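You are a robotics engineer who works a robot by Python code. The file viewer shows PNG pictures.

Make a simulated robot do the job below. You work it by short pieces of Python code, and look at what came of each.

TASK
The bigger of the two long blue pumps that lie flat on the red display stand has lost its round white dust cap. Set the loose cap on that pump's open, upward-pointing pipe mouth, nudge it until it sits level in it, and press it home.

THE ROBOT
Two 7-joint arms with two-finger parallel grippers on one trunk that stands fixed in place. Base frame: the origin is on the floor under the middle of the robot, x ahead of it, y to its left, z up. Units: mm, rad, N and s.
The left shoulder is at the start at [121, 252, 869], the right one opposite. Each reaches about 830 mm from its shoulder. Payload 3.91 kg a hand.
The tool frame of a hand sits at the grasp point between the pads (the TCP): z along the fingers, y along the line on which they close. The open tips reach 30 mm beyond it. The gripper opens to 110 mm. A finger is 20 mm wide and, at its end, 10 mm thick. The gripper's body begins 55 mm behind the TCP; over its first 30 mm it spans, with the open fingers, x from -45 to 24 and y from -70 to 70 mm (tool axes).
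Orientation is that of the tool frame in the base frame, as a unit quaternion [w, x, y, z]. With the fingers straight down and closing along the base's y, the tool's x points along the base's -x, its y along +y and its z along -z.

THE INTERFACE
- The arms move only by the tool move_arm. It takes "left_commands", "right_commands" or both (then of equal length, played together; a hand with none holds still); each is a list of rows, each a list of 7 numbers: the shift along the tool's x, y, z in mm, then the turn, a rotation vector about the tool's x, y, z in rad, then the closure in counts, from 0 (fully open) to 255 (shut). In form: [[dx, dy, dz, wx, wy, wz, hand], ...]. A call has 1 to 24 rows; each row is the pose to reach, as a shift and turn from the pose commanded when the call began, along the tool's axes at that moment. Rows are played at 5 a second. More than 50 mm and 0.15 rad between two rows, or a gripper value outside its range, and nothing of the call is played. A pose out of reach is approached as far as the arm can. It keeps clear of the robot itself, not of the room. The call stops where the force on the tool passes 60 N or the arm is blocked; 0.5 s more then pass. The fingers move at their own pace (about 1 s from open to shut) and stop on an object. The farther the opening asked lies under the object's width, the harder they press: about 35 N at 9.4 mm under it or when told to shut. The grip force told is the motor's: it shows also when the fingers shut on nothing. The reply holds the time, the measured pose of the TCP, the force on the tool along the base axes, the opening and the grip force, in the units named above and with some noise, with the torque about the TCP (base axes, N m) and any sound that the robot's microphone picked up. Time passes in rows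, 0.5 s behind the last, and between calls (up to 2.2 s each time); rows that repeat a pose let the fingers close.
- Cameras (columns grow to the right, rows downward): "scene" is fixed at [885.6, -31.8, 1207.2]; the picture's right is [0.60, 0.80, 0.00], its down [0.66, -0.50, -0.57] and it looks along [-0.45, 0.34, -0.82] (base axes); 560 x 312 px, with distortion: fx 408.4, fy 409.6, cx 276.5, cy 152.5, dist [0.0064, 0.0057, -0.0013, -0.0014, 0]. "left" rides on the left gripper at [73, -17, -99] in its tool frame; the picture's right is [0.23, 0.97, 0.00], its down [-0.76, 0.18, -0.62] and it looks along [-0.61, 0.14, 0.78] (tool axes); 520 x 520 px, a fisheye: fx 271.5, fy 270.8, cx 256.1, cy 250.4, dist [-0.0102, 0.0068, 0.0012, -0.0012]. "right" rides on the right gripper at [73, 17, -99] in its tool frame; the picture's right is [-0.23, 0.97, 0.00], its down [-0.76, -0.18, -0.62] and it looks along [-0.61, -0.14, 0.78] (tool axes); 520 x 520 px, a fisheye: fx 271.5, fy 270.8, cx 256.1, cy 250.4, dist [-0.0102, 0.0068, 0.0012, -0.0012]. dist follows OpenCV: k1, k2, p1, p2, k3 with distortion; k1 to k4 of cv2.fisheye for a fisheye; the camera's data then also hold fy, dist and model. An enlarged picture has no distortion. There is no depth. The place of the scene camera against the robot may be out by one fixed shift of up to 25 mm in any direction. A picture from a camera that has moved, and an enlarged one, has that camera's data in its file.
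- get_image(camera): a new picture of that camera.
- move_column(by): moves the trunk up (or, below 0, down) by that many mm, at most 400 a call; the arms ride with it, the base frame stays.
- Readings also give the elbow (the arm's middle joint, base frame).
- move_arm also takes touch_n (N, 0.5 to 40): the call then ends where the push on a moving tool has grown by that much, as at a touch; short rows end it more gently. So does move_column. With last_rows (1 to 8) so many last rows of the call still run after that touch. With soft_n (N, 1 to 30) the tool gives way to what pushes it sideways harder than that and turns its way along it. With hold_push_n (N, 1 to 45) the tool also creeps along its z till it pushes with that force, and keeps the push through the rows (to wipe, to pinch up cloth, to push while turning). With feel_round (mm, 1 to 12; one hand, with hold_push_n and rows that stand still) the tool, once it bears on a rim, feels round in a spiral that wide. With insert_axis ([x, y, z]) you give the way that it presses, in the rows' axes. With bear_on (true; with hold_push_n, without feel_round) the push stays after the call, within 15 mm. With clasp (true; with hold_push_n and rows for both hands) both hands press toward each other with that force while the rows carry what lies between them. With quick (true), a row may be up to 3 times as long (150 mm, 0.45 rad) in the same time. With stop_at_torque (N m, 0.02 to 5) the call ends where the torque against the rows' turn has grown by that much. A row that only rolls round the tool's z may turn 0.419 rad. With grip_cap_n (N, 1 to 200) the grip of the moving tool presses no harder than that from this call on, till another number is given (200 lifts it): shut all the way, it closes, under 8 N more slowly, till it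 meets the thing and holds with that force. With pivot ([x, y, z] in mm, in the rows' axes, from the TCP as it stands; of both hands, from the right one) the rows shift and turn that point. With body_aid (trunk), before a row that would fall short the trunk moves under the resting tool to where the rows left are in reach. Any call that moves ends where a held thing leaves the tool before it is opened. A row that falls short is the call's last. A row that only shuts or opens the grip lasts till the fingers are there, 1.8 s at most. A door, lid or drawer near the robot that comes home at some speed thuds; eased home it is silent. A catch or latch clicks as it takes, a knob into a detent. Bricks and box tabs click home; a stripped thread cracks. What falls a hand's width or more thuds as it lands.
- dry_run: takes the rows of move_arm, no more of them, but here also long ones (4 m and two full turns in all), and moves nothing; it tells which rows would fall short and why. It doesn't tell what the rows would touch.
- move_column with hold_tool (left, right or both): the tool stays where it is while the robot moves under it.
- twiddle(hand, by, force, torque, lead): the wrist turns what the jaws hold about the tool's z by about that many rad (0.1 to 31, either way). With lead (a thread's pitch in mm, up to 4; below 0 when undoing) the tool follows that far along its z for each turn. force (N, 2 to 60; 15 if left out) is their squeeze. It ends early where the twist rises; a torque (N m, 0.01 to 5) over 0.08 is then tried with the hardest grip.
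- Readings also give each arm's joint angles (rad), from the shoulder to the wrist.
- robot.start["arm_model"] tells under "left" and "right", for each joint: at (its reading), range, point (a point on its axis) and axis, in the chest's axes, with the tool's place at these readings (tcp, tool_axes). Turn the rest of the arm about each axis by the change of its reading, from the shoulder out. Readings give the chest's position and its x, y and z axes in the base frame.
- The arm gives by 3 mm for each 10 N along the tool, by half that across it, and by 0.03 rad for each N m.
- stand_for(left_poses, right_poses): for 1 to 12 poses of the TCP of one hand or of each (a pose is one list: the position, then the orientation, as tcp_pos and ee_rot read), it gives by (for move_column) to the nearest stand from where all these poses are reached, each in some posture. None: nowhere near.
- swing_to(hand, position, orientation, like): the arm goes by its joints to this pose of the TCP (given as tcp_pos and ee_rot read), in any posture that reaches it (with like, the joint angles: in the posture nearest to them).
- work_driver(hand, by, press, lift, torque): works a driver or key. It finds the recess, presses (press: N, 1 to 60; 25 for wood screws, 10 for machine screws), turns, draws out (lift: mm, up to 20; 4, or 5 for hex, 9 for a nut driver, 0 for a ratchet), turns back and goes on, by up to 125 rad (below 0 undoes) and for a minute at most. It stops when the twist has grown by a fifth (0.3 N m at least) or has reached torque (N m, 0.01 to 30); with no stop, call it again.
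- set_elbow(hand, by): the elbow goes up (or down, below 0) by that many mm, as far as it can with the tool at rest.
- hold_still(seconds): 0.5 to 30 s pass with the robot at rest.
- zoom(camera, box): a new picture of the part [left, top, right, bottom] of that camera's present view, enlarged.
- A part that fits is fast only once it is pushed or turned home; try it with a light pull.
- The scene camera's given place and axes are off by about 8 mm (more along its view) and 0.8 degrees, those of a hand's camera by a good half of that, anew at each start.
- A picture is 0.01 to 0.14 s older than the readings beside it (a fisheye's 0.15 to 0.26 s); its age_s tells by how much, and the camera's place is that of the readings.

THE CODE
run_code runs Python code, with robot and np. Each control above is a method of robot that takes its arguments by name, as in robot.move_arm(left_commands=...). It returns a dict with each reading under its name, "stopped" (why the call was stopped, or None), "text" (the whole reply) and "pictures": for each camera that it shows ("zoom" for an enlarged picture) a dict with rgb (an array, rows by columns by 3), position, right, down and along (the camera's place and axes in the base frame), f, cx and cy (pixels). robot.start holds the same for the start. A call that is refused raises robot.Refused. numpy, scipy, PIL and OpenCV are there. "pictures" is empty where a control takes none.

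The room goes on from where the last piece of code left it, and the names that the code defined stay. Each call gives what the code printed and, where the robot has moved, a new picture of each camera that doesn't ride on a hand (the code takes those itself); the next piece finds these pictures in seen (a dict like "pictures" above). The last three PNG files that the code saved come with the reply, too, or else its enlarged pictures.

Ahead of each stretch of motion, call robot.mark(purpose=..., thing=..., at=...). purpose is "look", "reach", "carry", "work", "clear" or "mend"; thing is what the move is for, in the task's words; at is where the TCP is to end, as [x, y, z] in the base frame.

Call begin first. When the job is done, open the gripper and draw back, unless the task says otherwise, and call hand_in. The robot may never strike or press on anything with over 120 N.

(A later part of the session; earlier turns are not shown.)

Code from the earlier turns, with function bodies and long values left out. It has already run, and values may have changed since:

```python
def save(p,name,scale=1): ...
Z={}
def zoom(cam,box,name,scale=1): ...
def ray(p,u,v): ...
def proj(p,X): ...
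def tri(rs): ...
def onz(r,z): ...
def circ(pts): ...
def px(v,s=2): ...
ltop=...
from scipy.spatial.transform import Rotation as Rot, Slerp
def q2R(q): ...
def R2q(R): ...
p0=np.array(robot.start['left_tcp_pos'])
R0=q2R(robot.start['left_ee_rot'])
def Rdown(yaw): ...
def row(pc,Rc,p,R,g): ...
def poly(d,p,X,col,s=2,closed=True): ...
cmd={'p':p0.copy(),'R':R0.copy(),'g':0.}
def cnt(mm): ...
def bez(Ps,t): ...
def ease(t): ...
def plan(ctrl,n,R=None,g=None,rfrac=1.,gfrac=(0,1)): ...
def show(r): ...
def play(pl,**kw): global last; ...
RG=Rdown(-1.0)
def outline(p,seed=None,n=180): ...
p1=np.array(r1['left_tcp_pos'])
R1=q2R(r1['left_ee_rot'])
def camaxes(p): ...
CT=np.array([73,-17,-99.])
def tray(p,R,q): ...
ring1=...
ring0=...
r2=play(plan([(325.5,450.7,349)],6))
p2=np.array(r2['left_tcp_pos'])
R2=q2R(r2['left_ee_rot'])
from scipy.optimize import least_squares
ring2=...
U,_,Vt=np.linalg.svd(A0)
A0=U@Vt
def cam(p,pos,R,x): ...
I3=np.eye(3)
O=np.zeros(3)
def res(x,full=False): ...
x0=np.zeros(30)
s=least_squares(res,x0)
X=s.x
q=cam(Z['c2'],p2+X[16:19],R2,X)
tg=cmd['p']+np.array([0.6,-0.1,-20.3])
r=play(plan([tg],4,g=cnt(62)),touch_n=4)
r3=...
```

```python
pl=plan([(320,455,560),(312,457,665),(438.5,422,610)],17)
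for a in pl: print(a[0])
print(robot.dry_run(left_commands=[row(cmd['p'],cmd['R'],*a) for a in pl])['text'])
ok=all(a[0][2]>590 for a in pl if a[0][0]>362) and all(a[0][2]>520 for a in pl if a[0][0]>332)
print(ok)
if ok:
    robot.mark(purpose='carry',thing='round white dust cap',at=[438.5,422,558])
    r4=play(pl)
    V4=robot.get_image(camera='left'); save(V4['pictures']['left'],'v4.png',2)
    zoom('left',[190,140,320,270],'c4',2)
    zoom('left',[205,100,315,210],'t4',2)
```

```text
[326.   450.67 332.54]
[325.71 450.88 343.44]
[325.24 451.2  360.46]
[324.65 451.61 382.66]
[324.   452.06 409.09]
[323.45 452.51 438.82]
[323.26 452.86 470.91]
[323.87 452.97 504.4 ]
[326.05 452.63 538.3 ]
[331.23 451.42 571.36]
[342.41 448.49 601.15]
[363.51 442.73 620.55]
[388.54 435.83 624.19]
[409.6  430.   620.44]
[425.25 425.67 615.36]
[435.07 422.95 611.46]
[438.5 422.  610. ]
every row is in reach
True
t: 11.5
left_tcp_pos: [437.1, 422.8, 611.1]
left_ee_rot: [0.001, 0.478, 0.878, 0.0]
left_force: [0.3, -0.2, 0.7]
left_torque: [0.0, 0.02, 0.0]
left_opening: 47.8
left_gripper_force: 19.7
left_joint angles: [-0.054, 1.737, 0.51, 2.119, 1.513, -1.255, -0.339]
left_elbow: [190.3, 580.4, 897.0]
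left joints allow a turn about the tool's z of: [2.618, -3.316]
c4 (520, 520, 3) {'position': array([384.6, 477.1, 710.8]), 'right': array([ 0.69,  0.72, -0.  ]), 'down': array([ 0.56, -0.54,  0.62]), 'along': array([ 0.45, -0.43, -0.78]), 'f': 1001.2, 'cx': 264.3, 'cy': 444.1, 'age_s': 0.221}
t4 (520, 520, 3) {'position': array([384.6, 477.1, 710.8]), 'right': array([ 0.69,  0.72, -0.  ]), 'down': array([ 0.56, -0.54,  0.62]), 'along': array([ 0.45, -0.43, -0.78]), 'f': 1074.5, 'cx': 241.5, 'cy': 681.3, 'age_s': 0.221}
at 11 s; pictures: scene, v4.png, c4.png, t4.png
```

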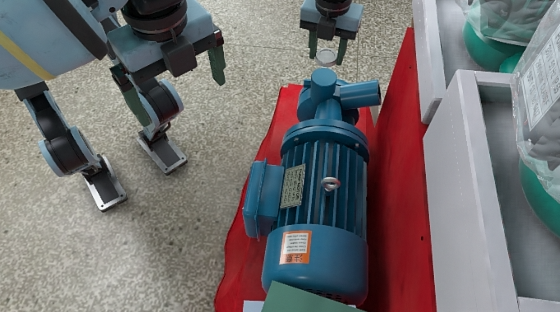

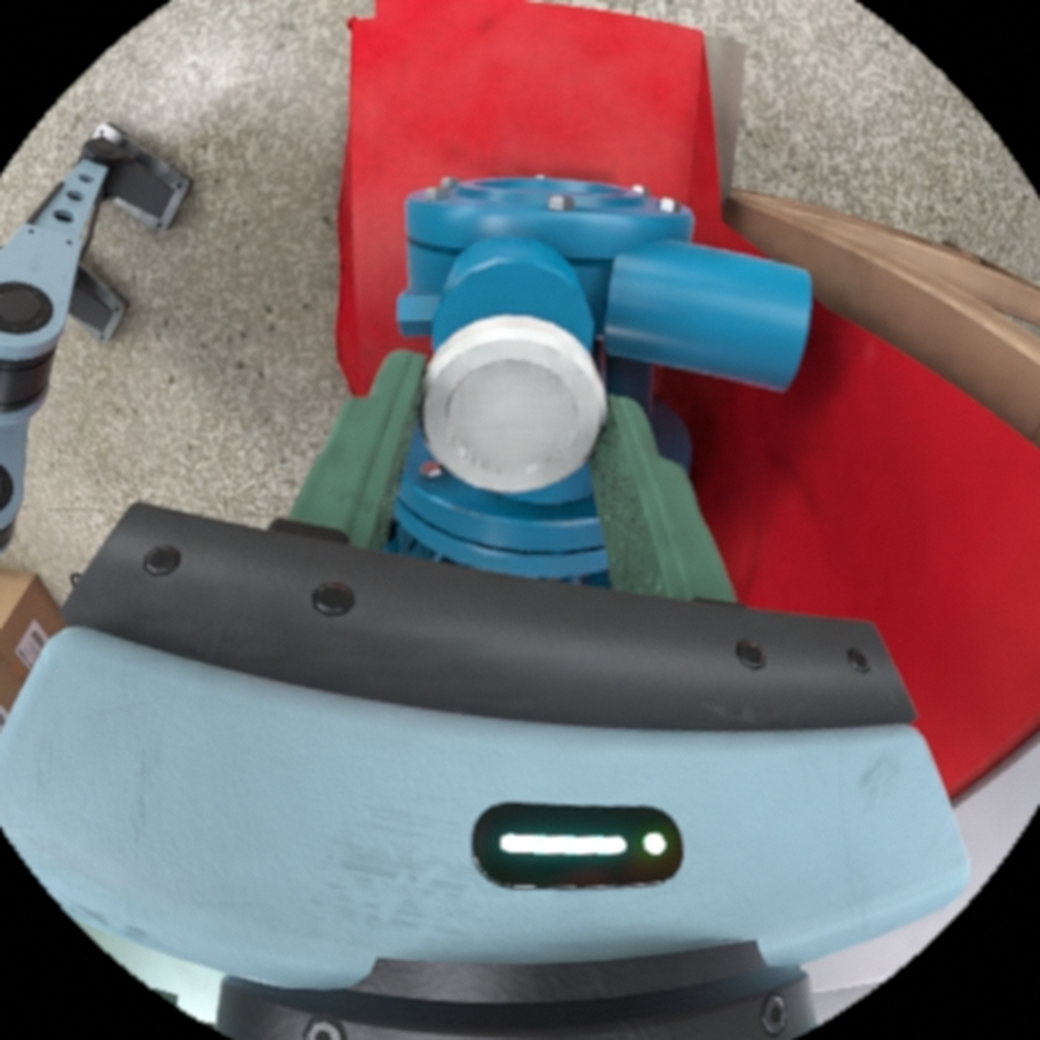

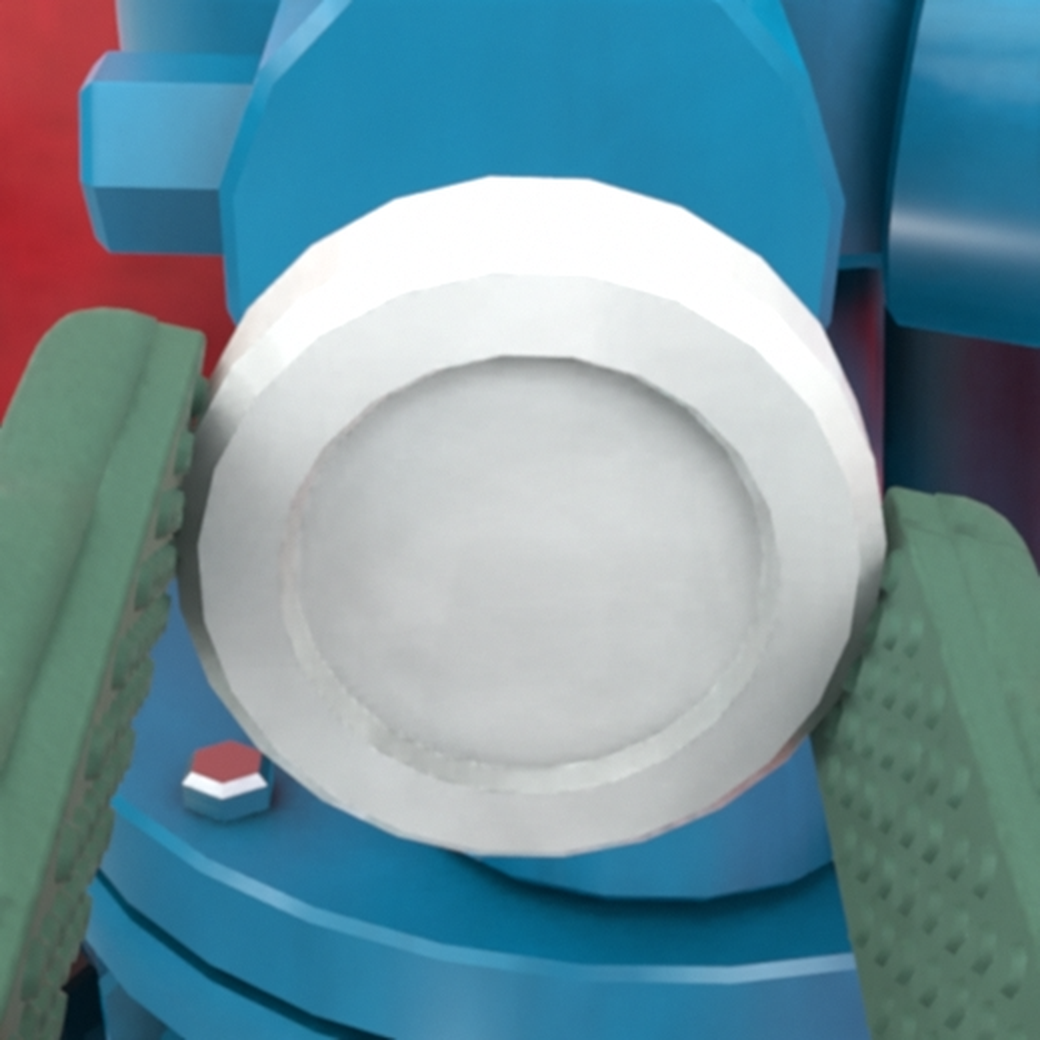

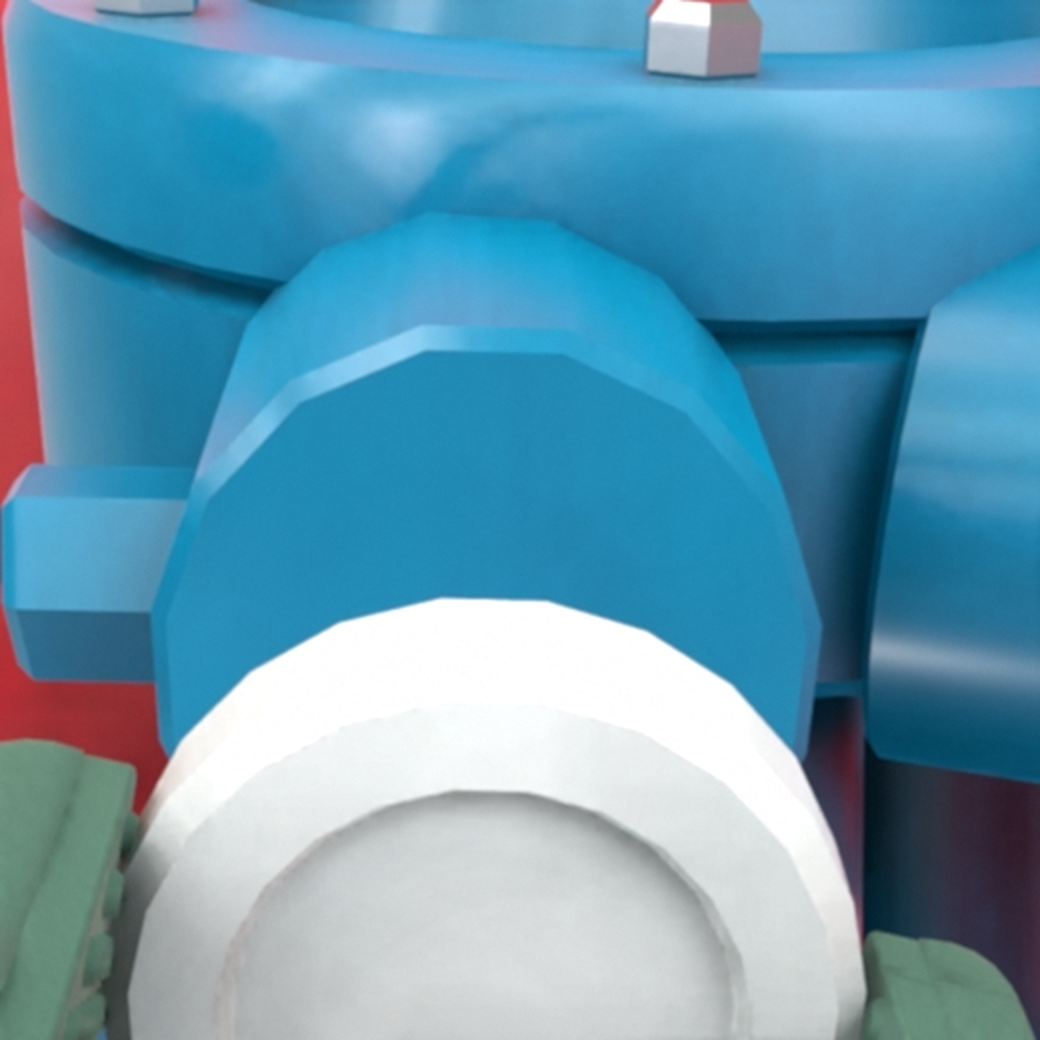

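```python
p4=np.array(r4['left_tcp_pos']);R4=q2R(r4['left_ee_rot'])
p3=np.array(r3['left_tcp_pos']);R3=q2R(r3['left_ee_rot'])
top4=px([(166,615),(207,500),(301,403),(426,351),(565,354),(687,412),(772,516),(806,632)])
for z in [515,520,525,530,535]:
    print(z,circ([onz(ray(cam(Z['l_top'],p0,R0,X),*u),z) for u in ltop]),circ([onz(ray(cam(Z['t4'],p4,R4,X),*u),z) for u in top4]))
ring3=px([(487,226),(590,229),(690,257),(775,309),(838,379),(876,462),(886,546),(872,627),(839,700),(784,763),(718,810),(643,841),(562,856),(479,854),(399,835),(326,801),(262,750),(213,686),(182,610),(177,527),(237,366),(300,298),(386,250)])
for z in [23,24,25,26]:
    print('held',z,circ([onz(ray(cam(Z['c3'],O,I3,X),*u),z) for u in ring3]))
zoom('scene',[290,40,360,95],'s4',2)
zoom('right',[455,20,520,85],'r4',2)
```

```text
515 (array([442.39, 422.83]), np.float64(28.898216387191578), np.float64(0.14708262022303417)) (array([441.94, 419.32]), np.float64(29.611857240232727), np.float64(0.06431532533734408))
520 (array([440.48, 422.54]), np.float64(28.364534782116248), np.float64(0.1443663526240961)) (array([440.53, 420.65]), np.float64(28.847132094263966), np.float64(0.06265438437854336))
525 (array([438.57, 422.24]), np.float64(27.830853177032257), np.float64(0.14165008502515256)) (array([439.12, 421.97]), np.float64(28.082406948300047), np.float64(0.060993443419761456))
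530 (array([436.67, 421.95]), np.float64(27.29717157195883), np.float64(0.1389338174262059)) (array([437.71, 423.29]), np.float64(27.31768180233765), np.float64(0.059332502460960355))
535 (array([434.76, 421.65]), np.float64(26.76348996687648), np.float64(0.1362175498272491)) (array([436.3 , 424.61]), np.float64(26.552956653774288), np.float64(0.057671561509422854))
held 23 (array([0.58, 0.41]), np.float64(24.259561698944456), np.float64(0.07323776762226251))
held 24 (array([0.03, 0.54]), np.float64(24.460645595979436), np.float64(0.07384482458010756))
held 25 (array([-0.52,  0.67]), np.float64(24.66172949301442), np.float64(0.0744518815379532))
held 26 (array([-1.07,  0.81]), np.float64(24.862813390049403), np.float64(0.07505893849579864))
s4 (312, 560, 3) {'position': array([ 885.6,  -31.8, 1207.2]), 'right': array([0.6, 0.8, 0. ]), 'down': array([ 0.66, -0.5 , -0.57]), 'along': array([-0.45,  0.34, -0.82]), 'f': 2326.2, 'cx': 3.4, 'cy': 638.0, 'age_s': 0.056}
r4 (520, 520, 3) {'position': array([435.8,  89. , 890.8]), 'right': array([ 0.23,  0.97, -0.  ]), 'down': array([ 0.76, -0.18,  0.62]), 'along': array([ 0.61, -0.14, -0.78]), 'f': 420.9, 'cx': -382.8, 'cy': 902.4, 'age_s': 0.167}
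at 11 s; pictures: s4.png, r4.png
```

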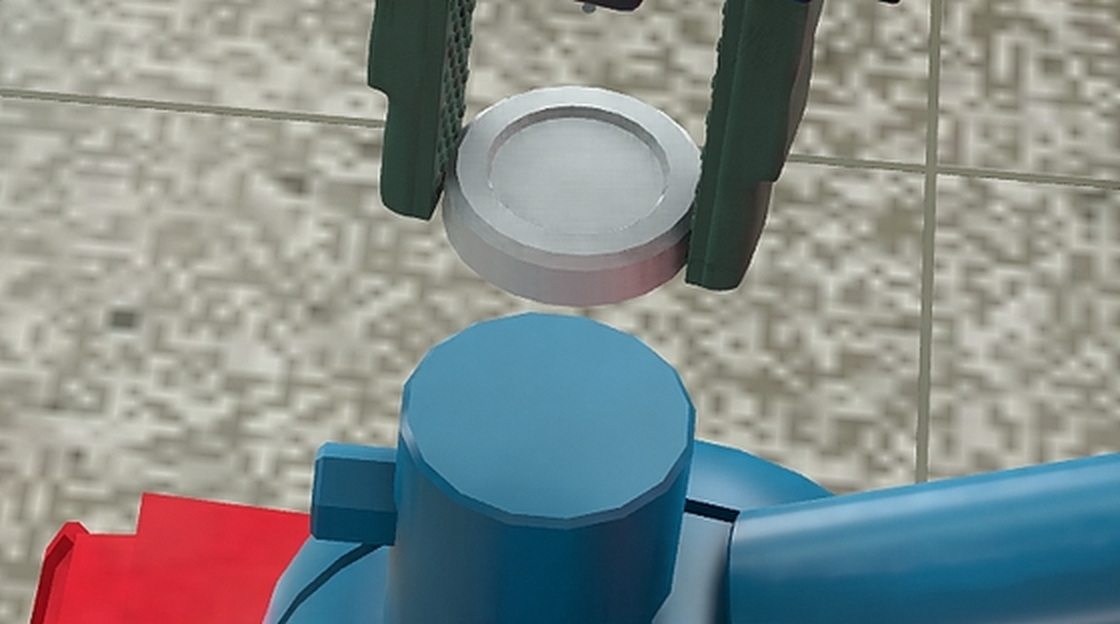

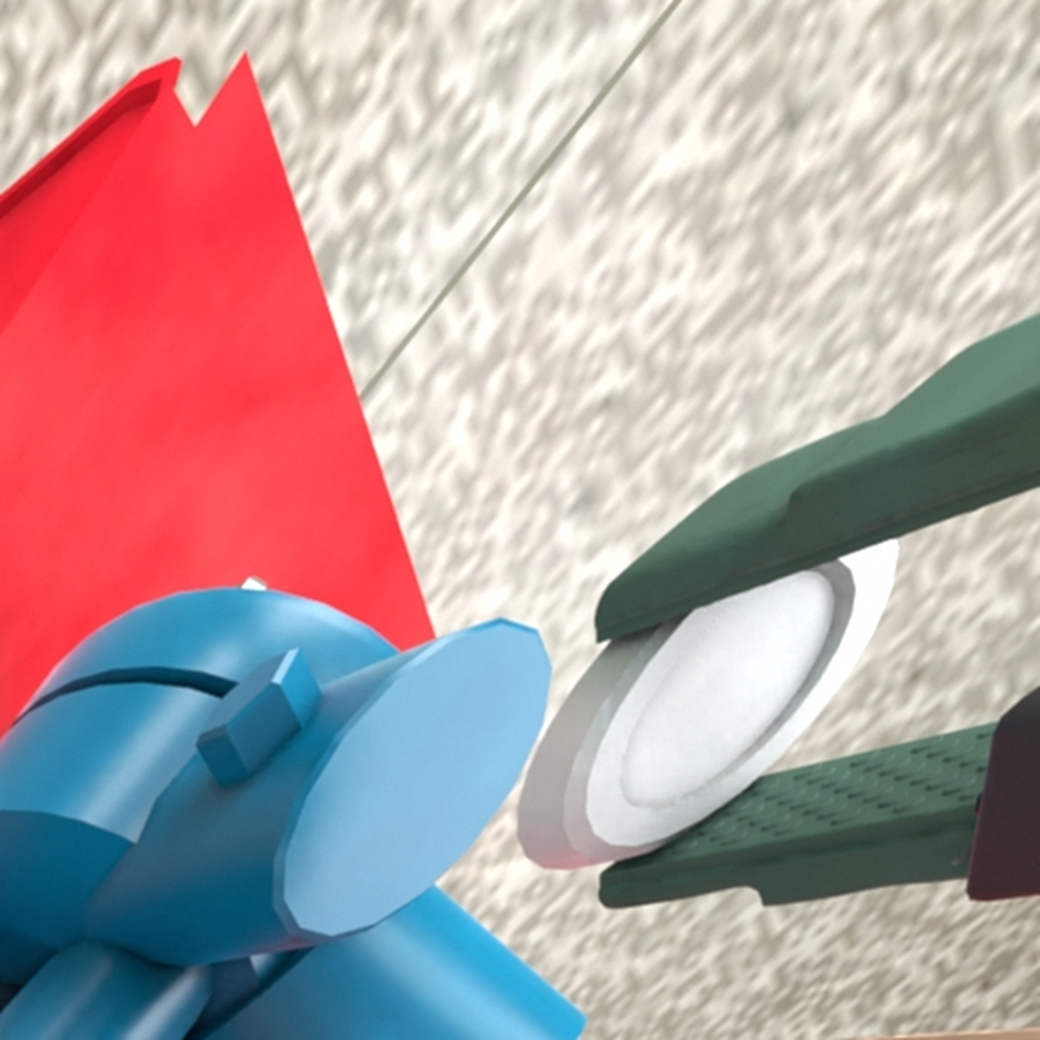

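```python
stop=px([(529,115),(632,126),(722,162),(789,221),(818,293),(811,364),(770,428),(694,473),(594,492),(491,482),(398,445),(332,386),(302,314),(309,243),(354,180),(431,135)])
cb=px([(465,264),(491,284),(521,297),(553,304),(587,305),(619,302),(649,290),(675,274)])
sc=dict(Z['s4']); st=dict(Z['s_top'])
capc=p4+R4@np.array([-0.4,0.65,34.0])
def circR(pts,R):
    pts=np.array(pts)[:,:2]; c0=circ(pts)[0]
    return least_squares(lambda c:np.linalg.norm(pts-c,axis=1)-R,c0).x
for dz in [0,20]:
  cc=circR([onz(ray(sc,*u),capc[2]+dz) for u in cb],24.6)
  for z in [522,526,530]:
    c=circ([onz(ray(st,*u),z+dz) for u in stop]); print(dz,z,c[0]-cc+capc[:2],c[1], circ([onz(ray(cam(Z['t4'],p4,R4,X),*u),z) for u in top4])[0])
robot.mark(purpose='carry',thing='round white dust cap',at=[439,421.5,559])
r5=play(plan([(439.2,421.5,568)],5))
zoom('left',[190,130,320,260],'c5',2)
zoom('scene',[298,55,352,95],'s5',2)
zoom('right',[455,20,520,85],'r5',2)
```

```text
0 522 [437.19 425.03] 29.333192637128406 [439.97 421.17]
0 526 [440.   422.09] 29.16195391770702 [438.84 422.23]
0 530 [442.82 419.14] 28.99071519828525 [437.71 423.29]
20 522 [436.68 425.65] 28.47699904001808 [439.97 421.17]
20 526 [439.49 422.71] 28.305760320590593 [438.84 422.23]
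20 530 [442.3  419.76] 28.134521601168842 [437.71 423.29]
t: 13.0
left_tcp_pos: [439.0, 421.0, 569.6]
left_ee_rot: [0.0, 0.479, 0.878, 0.0]
left_force: [0.5, 0.6, 0.5]
left_torque: [-0.01, 0.01, 0.0]
left_opening: 47.8
left_gripper_force: 19.7
left_joint angles: [-0.178, 1.813, 0.471, 2.077, 1.468, -1.091, -0.305]
left_elbow: [215.4, 573.2, 906.5]
left joints allow a turn about the tool's z of: [2.618, -3.316]
c5 (520, 520, 3) {'position': array([384.3, 474.8, 669.3]), 'right': array([ 0.7 ,  0.72, -0.  ]), 'down': array([ 0.56, -0.54,  0.62]), 'along': array([ 0.45, -0.43, -0.78]), 'f': 989.3, 'cx': 264.5, 'cy': 483.3, 'age_s': 0.226}
s5 (312, 560, 3) {'position': array([ 885.6,  -31.8, 1207.2]), 'right': array([0.6, 0.8, 0. ]), 'down': array([ 0.66, -0.5 , -0.57]), 'along': array([-0.45,  0.34, -0.82]), 'f': 3199.2, 'cx': -100.1, 'cy': 760.5, 'age_s': 0.094}
r5 (520, 520, 3) {'position': array([435.8,  89. , 890.8]), 'right': array([ 0.23,  0.97, -0.  ]), 'down': array([ 0.76, -0.18,  0.62]), 'along': array([ 0.61, -0.14, -0.78]), 'f': 420.9, 'cx': -382.8, 'cy': 902.4, 'age_s': 0.172}
at 13 s; pictures: scene, c5.png, s5.png, r5.png
```

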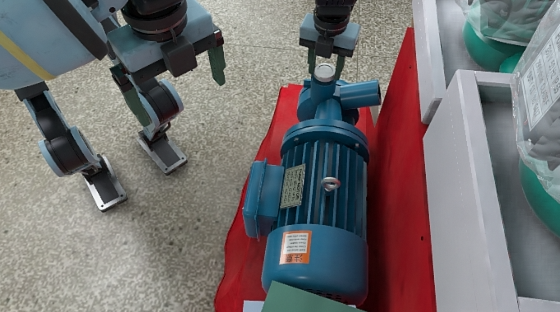

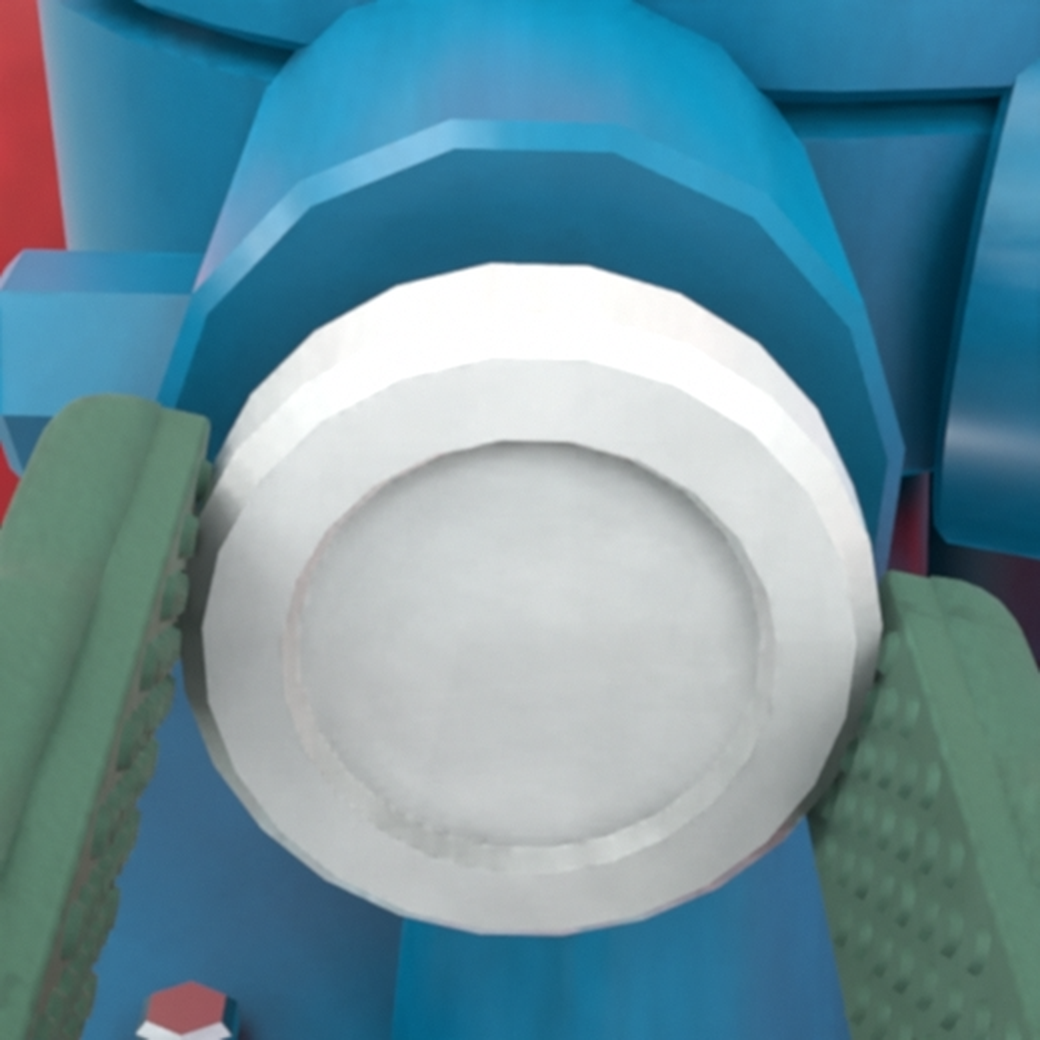

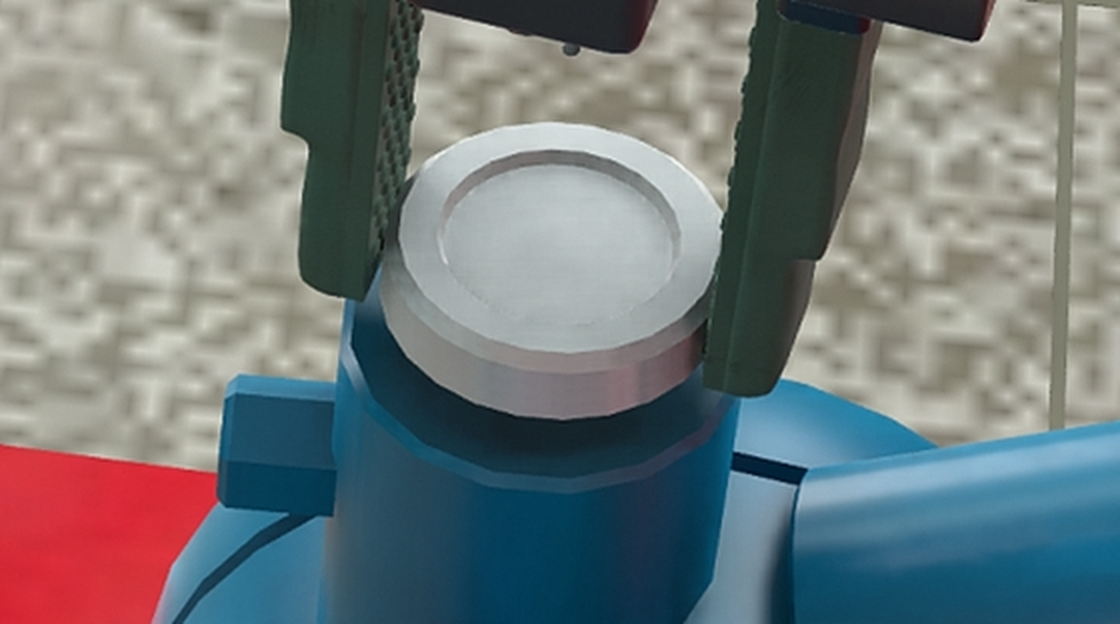

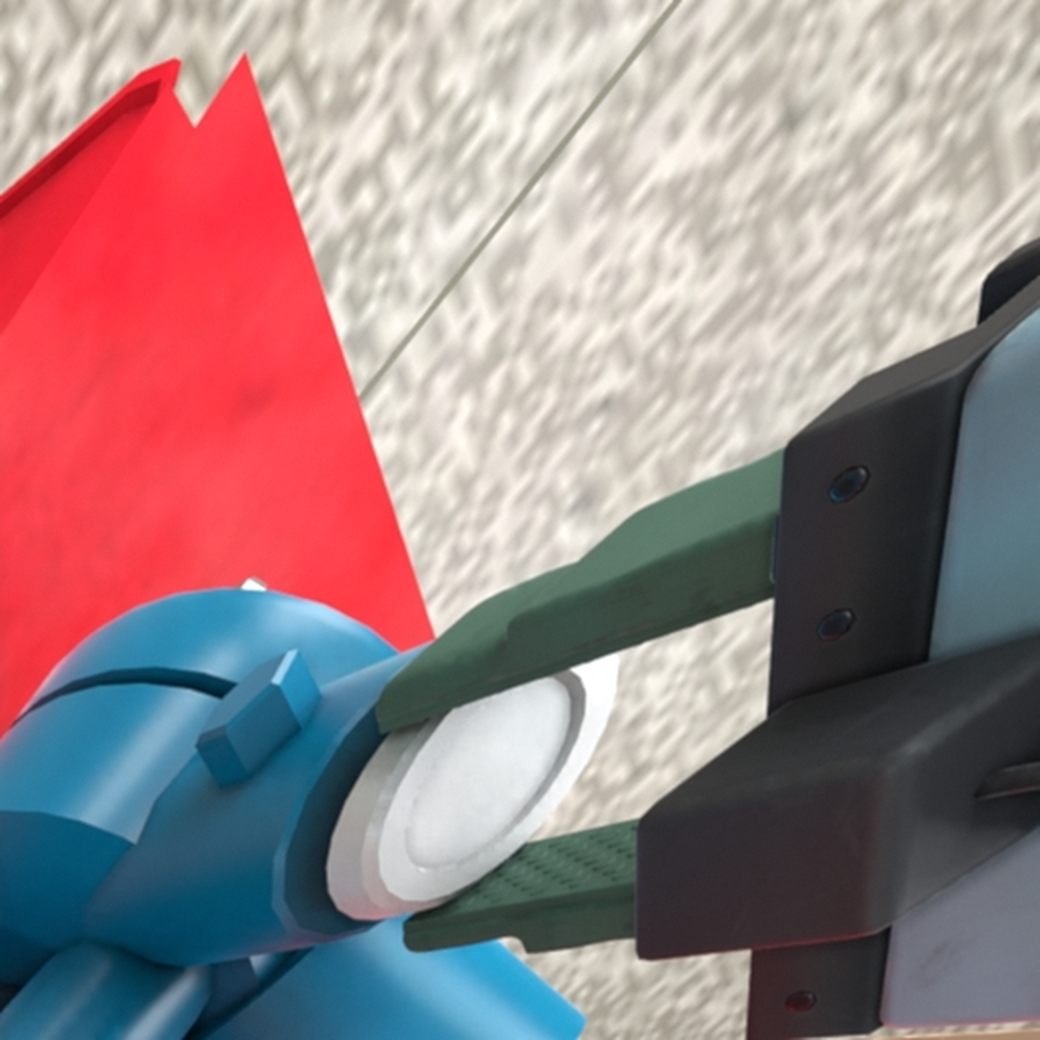

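```python
p5=np.array(r5['left_tcp_pos']);R5=q2R(r5['left_ee_rot'])
top5=px([(208,315),(311,207),(455,149),(613,153),(751,218),(848,328),(887,457)])
bot5=px([(314,331),(396,287),(491,262),(588,266),(680,293),(759,343),(818,410)])
q=cam(Z['c5'],p5,R5,X)
capc=p5+R5@np.array([-0.4,0.65,34.0])
print('cap',capc,circ([onz(ray(q,*u),capc[2]) for u in bot5]),circR([onz(ray(q,*u),capc[2]) for u in bot5],24.6))
cb5=px([(406,358),(439,386),(479,405),(523,416),(567,419),(612,414),(651,400),(685,379)])
cc=circR([onz(ray(Z['s5'],*u),capc[2]+25) for u in cb5],24.6)
for z in [524,525,526,527,528]:
    c=circ([onz(ray(st,*u),z+25) for u in stop]); print(z,c[0]-cc, circ([onz(ray(q,*u),z) for u in top5])[0]-capc[:2],circ([onz(ray(q,*u),z) for u in top5])[1],circ([onz(ray(cam(Z['t4'],p4,R4,X),*u),z) for u in top4])[1])
```

```text
cap [439.76 421.02 535.6 ] (array([439.74, 420.86]), np.float64(24.685367462402475), np.float64(0.03786545158717205)) [439.69 420.94]
524 [-2.25  2.62] [-0.68  0.02] 28.28466015987163 28.235351977492158
525 [-1.55  1.89] [-1.03  0.35] 28.087202227517366 28.082406948300047
526 [-0.85  1.15] [-1.38  0.68] 27.88974429515698 27.92946191909927
527 [-0.15  0.41] [-1.72  1.02] 27.69228636279769 27.776516889911168
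528 [ 0.56 -0.32] [-2.07  1.35] 27.494828430442706 27.623571860728042
at 13 s; pictures: none, as the robot has not moved
```

```python
robot.mark(purpose='carry',thing='round white dust cap',at=[437.9,422.3,558])
c0=cmd['p'].copy()
pl=[(c0+np.array([-1.25*f,0.85*f,-dz]),RG,255.) for f,dz in [(0.5,2),(1,4),(1,6),(1,7.5),(1,8.7),(1,9.7),(1,10.7),(1,11.7),(1,12.7),(1,13.7),(1,14.7)]]
r6=play(pl,touch_n=3)
print(r6['stopped'])
zoom('left',[190,130,320,260],'c6',2)
zoom('scene',[298,55,352,95],'s6',2)
```

```text
t: 14.6
left_tcp_pos: [437.7, 423.1, 561.1]
left_ee_rot: [0.0, 0.479, 0.878, -0.001]
left_force: [1.3, -0.6, -1.4]
left_torque: [-0.03, 0.0, -0.01]
left_opening: 47.8
left_gripper_force: 19.9
left_joint angles: [-0.197, 1.819, 0.464, 2.072, 1.459, -1.07, -0.302]
left_elbow: [212.4, 571.3, 901.9]
left joints allow a turn about the tool's z of: [2.618, -3.316]
stopped in row 6 (left hand): the force on the tool changed by as much as was asked; the commanded pose now lies on the row's line, as far along as the tool got
stopped in row 6 (left hand): the force on the tool changed by as much as was asked; the commanded pose now lies on the row's line, as far along as the tool got
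c6 (520, 520, 3) {'position': array([383.1, 474.8, 660.8]), 'right': array([ 0.7 ,  0.72, -0.  ]), 'down': array([ 0.56, -0.54,  0.62]), 'along': array([ 0.45, -0.43, -0.78]), 'f': 989.3, 'cx': 264.5, 'cy': 483.3, 'age_s': 0.214}
s6 (312, 560, 3) {'position': array([ 885.6,  -31.8, 1207.2]), 'right': array([0.6, 0.8, 0. ]), 'down': array([ 0.66, -0.5 , -0.57]), 'along': array([-0.45,  0.34, -0.82]), 'f': 3199.2, 'cx': -100.1, 'cy': 760.5, 'age_s': 0.082}
at 15 s; pictures: scene, c6.png, s6.png
```

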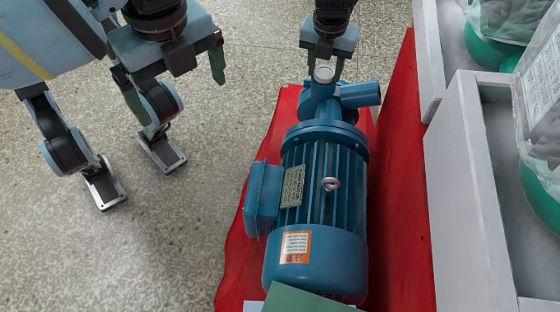

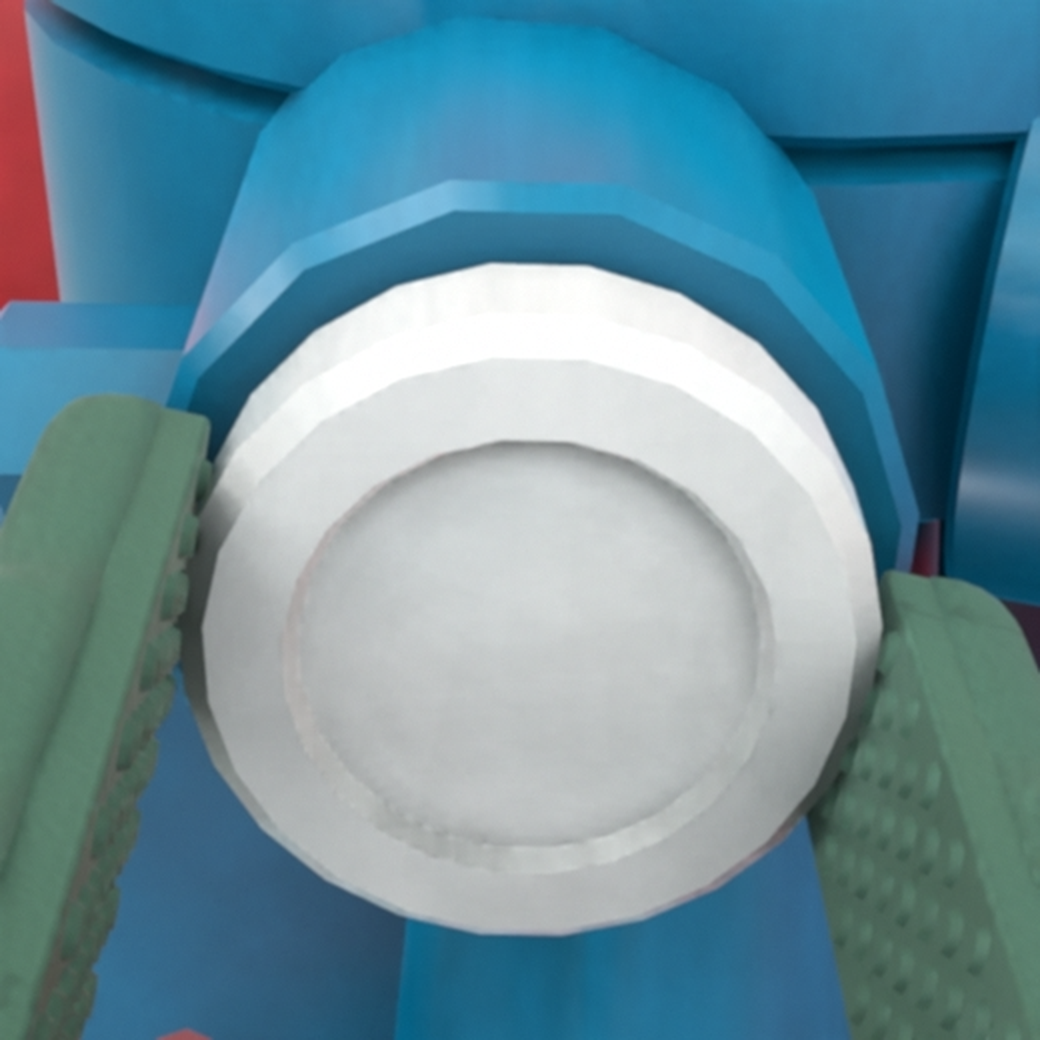

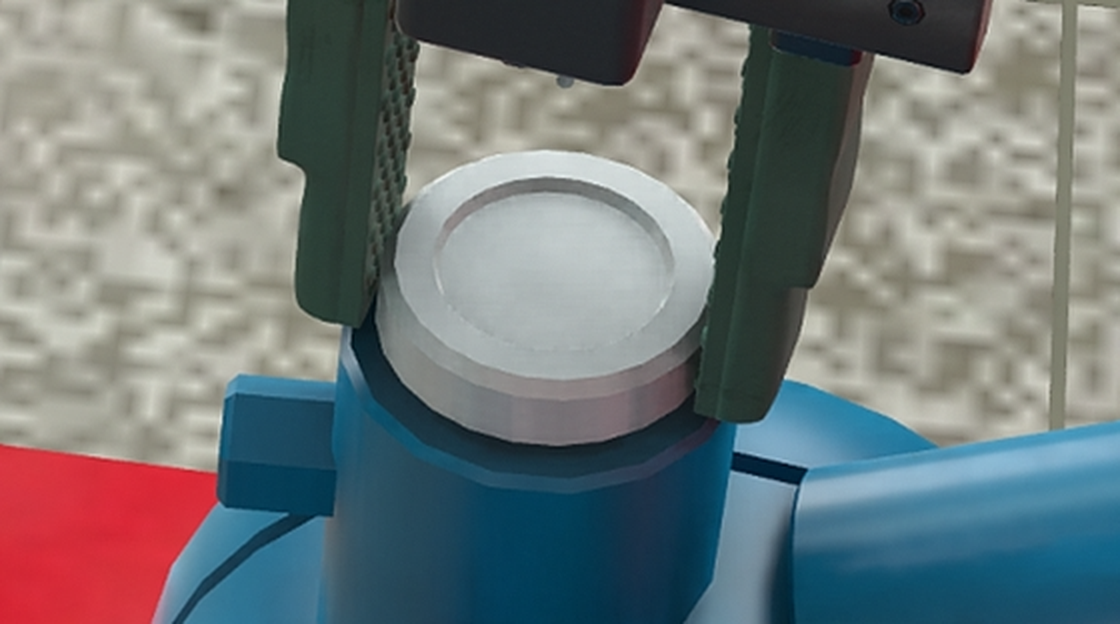

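```python
p6=np.array(r6['left_tcp_pos']);R6=q2R(r6['left_ee_rot'])
top6=px([(198,381),(305,270),(454,211),(618,214),(763,281),(862,393),(902,529)])
q=cam(Z['c6'],p6,R6,X)
capc=p6+R6@np.array([-0.4,0.65,34.0])
print('cap',capc,circR([onz(ray(q,*u),capc[2]) for u in bot5],24.6))
cb6=px([(401,384),(433,412),(473,432),(518,443),(562,446),(606,441),(646,427),(679,406)])
cc=circR([onz(ray(Z['s6'],*u),capc[2]+25) for u in cb6],24.6)
for z in [524,525,526,527,528]:
    c=circ([onz(ray(st,*u),z+25) for u in stop]); k=circ([onz(ray(q,*u),z) for u in top6]); print(z,c[0]-cc, k[0]-capc[:2],k[1])
print({k:v for k,v in r6.items() if k not in('pictures','text')})
```

```text
cap [438.43 423.06 527.1 ] [438.36 422.99]
524 [0.   0.53] [ 0.39 -0.78] 28.105697217483474
525 [ 0.71 -0.2 ] [ 0.01 -0.42] 27.897054724910557
526 [ 1.41 -0.94] [-0.36 -0.06] 27.688412232351773
527 [ 2.11 -1.67] [-0.74  0.31] 27.479769739788917
528 [ 2.82 -2.41] [-1.11  0.67] 27.271127247225092
{'stopped': "stopped in row 6 (left hand): the force on the tool changed by as much as was asked; the commanded pose now lies on the row's line, as far along as the tool got", 't': 14.6, 'left_tcp_pos': [437.7, 423.1, 561.1], 'left_ee_rot': [0.0, 0.479, 0.878, -0.001], 'left_force': [1.3, -0.6, -1.4], 'left_torque': [-0.03, 0.0, -0.01], 'left_opening': 47.8, 'left_gripper_force': 19.9, 'left_joint angles': [-0.197, 1.819, 0.464, 2.072, 1.459, -1.07, -0.302], 'left_elbow': [212.4, 571.3, 901.9], 'right_tcp_pos': [508.7, 71.3, 791.3], 'right_ee_rot': [0.0, -0.001, 1.0, 0.001], 'right_force': [-0.4, 0.0, 0.0], 'right_torque': [-0.04, 0.0, -0.01], 'right_opening': 110.2, 'right_gripper_force': 0.1, 'right_joint angles': [2.428, 0.0, -1.358, 1.457, -1.485, 1.794, -1.663], 'right_elbow': [449.2, -224.1, 910.7], "left joints allow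 a turn about the tool's z of": [2.618, -3.316], 'trunk travel left (down, up)': [-135.0, 379.0], 'chest position': [106.2, 0.7, 883.3], 'chest axes': [[0.7327, 0.0, -0.6805], [0.0, 1.0, 0.0], [0.6805, 0.0, 0.7327]], 'stopped in row 6 (left hand)': "the force on the tool changed by as much as was asked; the commanded pose now lies on the row's line, as far along as the tool got"}
at 15 s; pictures: none, as the robot has not moved
```

```python
robot.mark(purpose='work',thing='round white dust cap',at=[437.8,422.8,557])
r7=robot.move_arm(left_commands=[[0,0,0,0,0,0,255]]*7,hold_push_n=10); show(r7)
zoom('left',[190,130,320,260],'c7',2)
zoom('scene',[298,55,352,95],'s7',2)
```

```text
t: 16.2
left_tcp_pos: [438.3, 422.0, 558.4]
left_ee_rot: [0.0, 0.479, 0.878, 0.0]
left_force: [-2.1, -1.0, 10.0]
left_mean force: [-1.47, -1.07, 7.9]
left_torque: [-0.01, 0.07, -0.03]
left_opening: 47.8
left_gripper_force: 20.4
left_joint angles: [-0.206, 1.826, 0.463, 2.066, 1.456, -1.056, -0.302]
left_elbow: [215.6, 571.2, 904.0]
left joints allow a turn about the tool's z of: [2.618, -3.316]
c7 (520, 520, 3) {'position': array([383.2, 475.3, 658.7]), 'right': array([0.7 , 0.72, 0.  ]), 'down': array([ 0.56, -0.54,  0.62]), 'along': array([ 0.45, -0.43, -0.78]), 'f': 989.3, 'cx': 264.5, 'cy': 483.3, 'age_s': 0.219}
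s7 (312, 560, 3) {'position': array([ 885.6,  -31.8, 1207.2]), 'right': array([0.6, 0.8, 0. ]), 'down': array([ 0.66, -0.5 , -0.57]), 'along': array([-0.45,  0.34, -0.82]), 'f': 3199.2, 'cx': -100.1, 'cy': 760.5, 'age_s': 0.087}
at 16 s; pictures: scene, c7.png, s7.png
```

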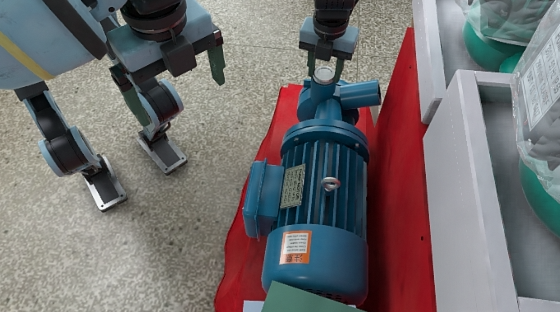

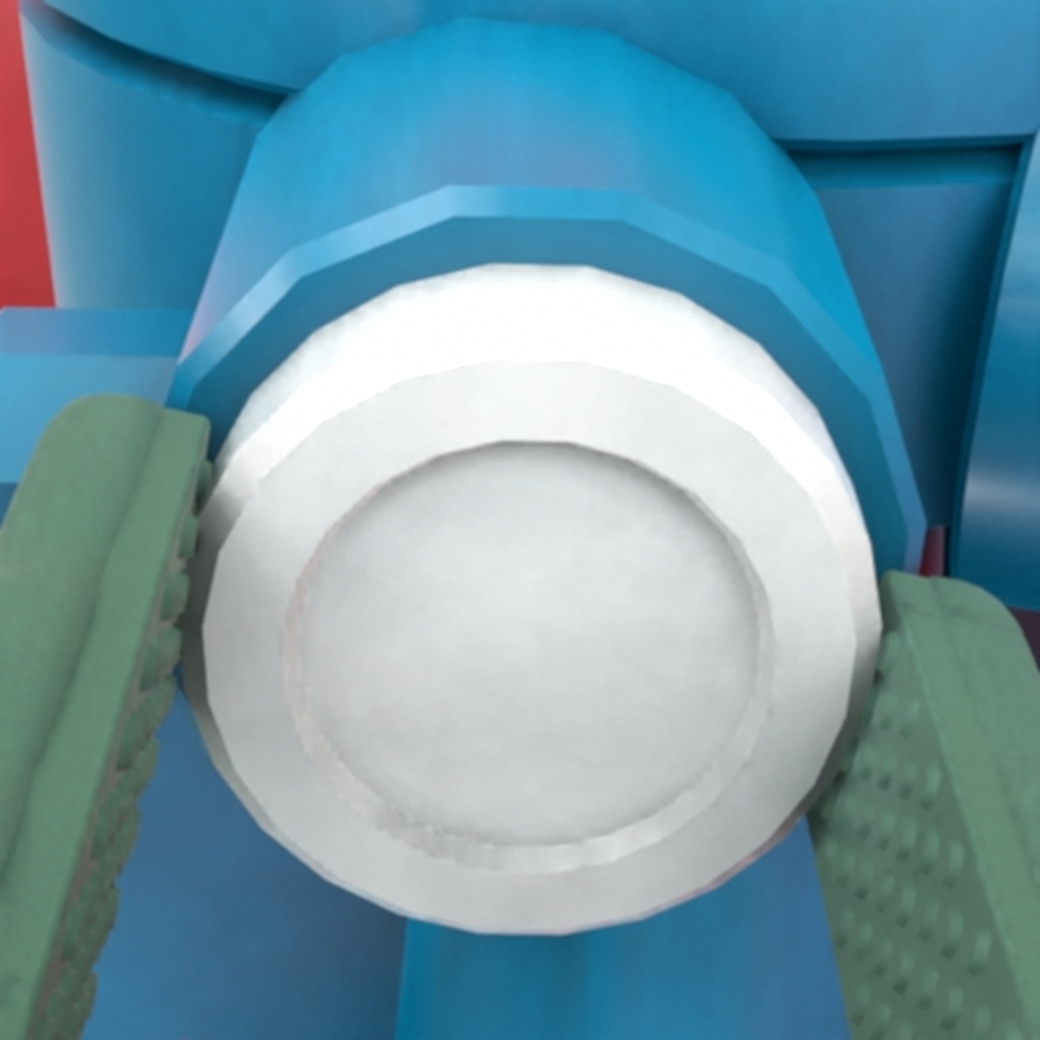

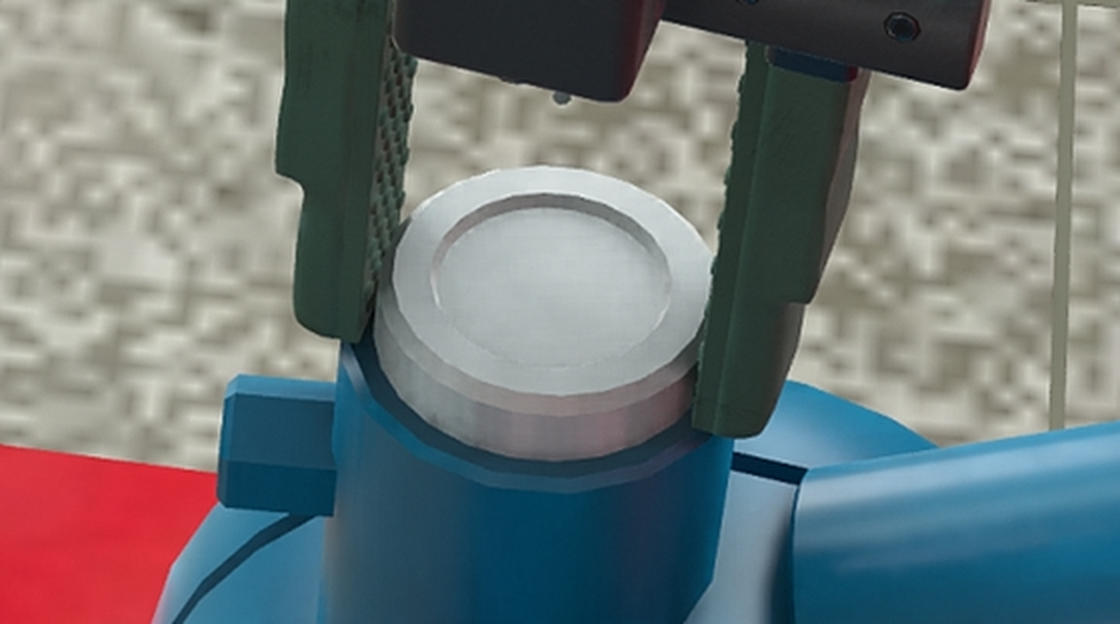

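```python
p7=np.array(r7['left_tcp_pos']);R7=q2R(r7['left_ee_rot'])
top7=px([(193,386),(302,275),(453,216),(622,220),(769,286),(869,399),(909,537)])
q=cam(Z['c7'],p7,R7,X)
capc=p7+R7@np.array([-0.4,0.65,34.0])
cb7=px([(399,399),(431,427),(471,447),(516,458),(560,461),(604,456),(644,442),(677,421)])
cc=circR([onz(ray(Z['s7'],*u),capc[2]+25) for u in cb7],24.6)
print(capc)
for z in [523.5,524,524.5,525]:
    c=circ([onz(ray(st,*u),z+25) for u in stop]); k=circ([onz(ray(q,*u),z) for u in top7]); print(z,c[0]-cc, k[0]-capc[:2],k[1], R7.T@np.r_[k[0]-capc[:2],0])
```

```text
[439.06 422.02 524.4 ]
523.5 [-0.56  1.13] [ 0.27 -0.62] 28.304269408991168 [-0.67 -0.11  0.  ]
524 [-0.21  0.76] [ 0.08 -0.44] 28.19749628599449 [-0.41 -0.17  0.  ]
524.5 [0.15 0.39] [-0.11 -0.26] 28.09072316298724 [-0.16 -0.23  0.  ]
525 [0.5  0.02] [-0.3  -0.07] 27.98395003999582 [ 0.1 -0.3  0. ]
at 16 s; pictures: none, as the robot has not moved
```

```python
robot.mark(purpose='work',thing='round white dust cap',at=[438.2,422.0,556])
d=RG.T@np.array([-0.3,-0.1,0])
r8=robot.move_arm(left_commands=[[float(d[0]),float(d[1]),0,0,0,0,255]]*9,hold_push_n=28,grip_cap_n=40); show(r8)
zoom('left',[190,130,320,260],'c8',2)
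zoom('scene',[298,55,352,95],'s8',2)
```

```text
t: 18.2
left_tcp_pos: [438.7, 421.3, 559.6]
left_ee_rot: [0.001, 0.48, 0.877, 0.001]
left_force: [-0.6, 2.1, 27.0]
left_mean force: [-3.75, 1.79, 27.51]
left_torque: [-0.14, 0.65, -0.04]
left_opening: 47.8
left_gripper_force: 34.2
left_joint angles: [-0.213, 1.836, 0.464, 2.063, 1.457, -1.049, -0.3]
left_elbow: [216.7, 567.8, 903.3]
left joints allow a turn about the tool's z of: [2.618, -3.316]
c8 (520, 520, 3) {'position': array([384.3, 474.2, 659.8]), 'right': array([0.7 , 0.72, 0.  ]), 'down': array([ 0.56, -0.55,  0.62]), 'along': array([ 0.45, -0.43, -0.78]), 'f': 989.3, 'cx': 264.5, 'cy': 483.3, 'age_s': 0.225}
s8 (312, 560, 3) {'position': array([ 885.6,  -31.8, 1207.2]), 'right': array([0.6, 0.8, 0. ]), 'down': array([ 0.66, -0.5 , -0.57]), 'along': array([-0.45,  0.34, -0.82]), 'f': 3199.2, 'cx': -100.1, 'cy': 760.5, 'age_s': 0.093}
at 18 s; pictures: scene, c8.png, s8.png
```

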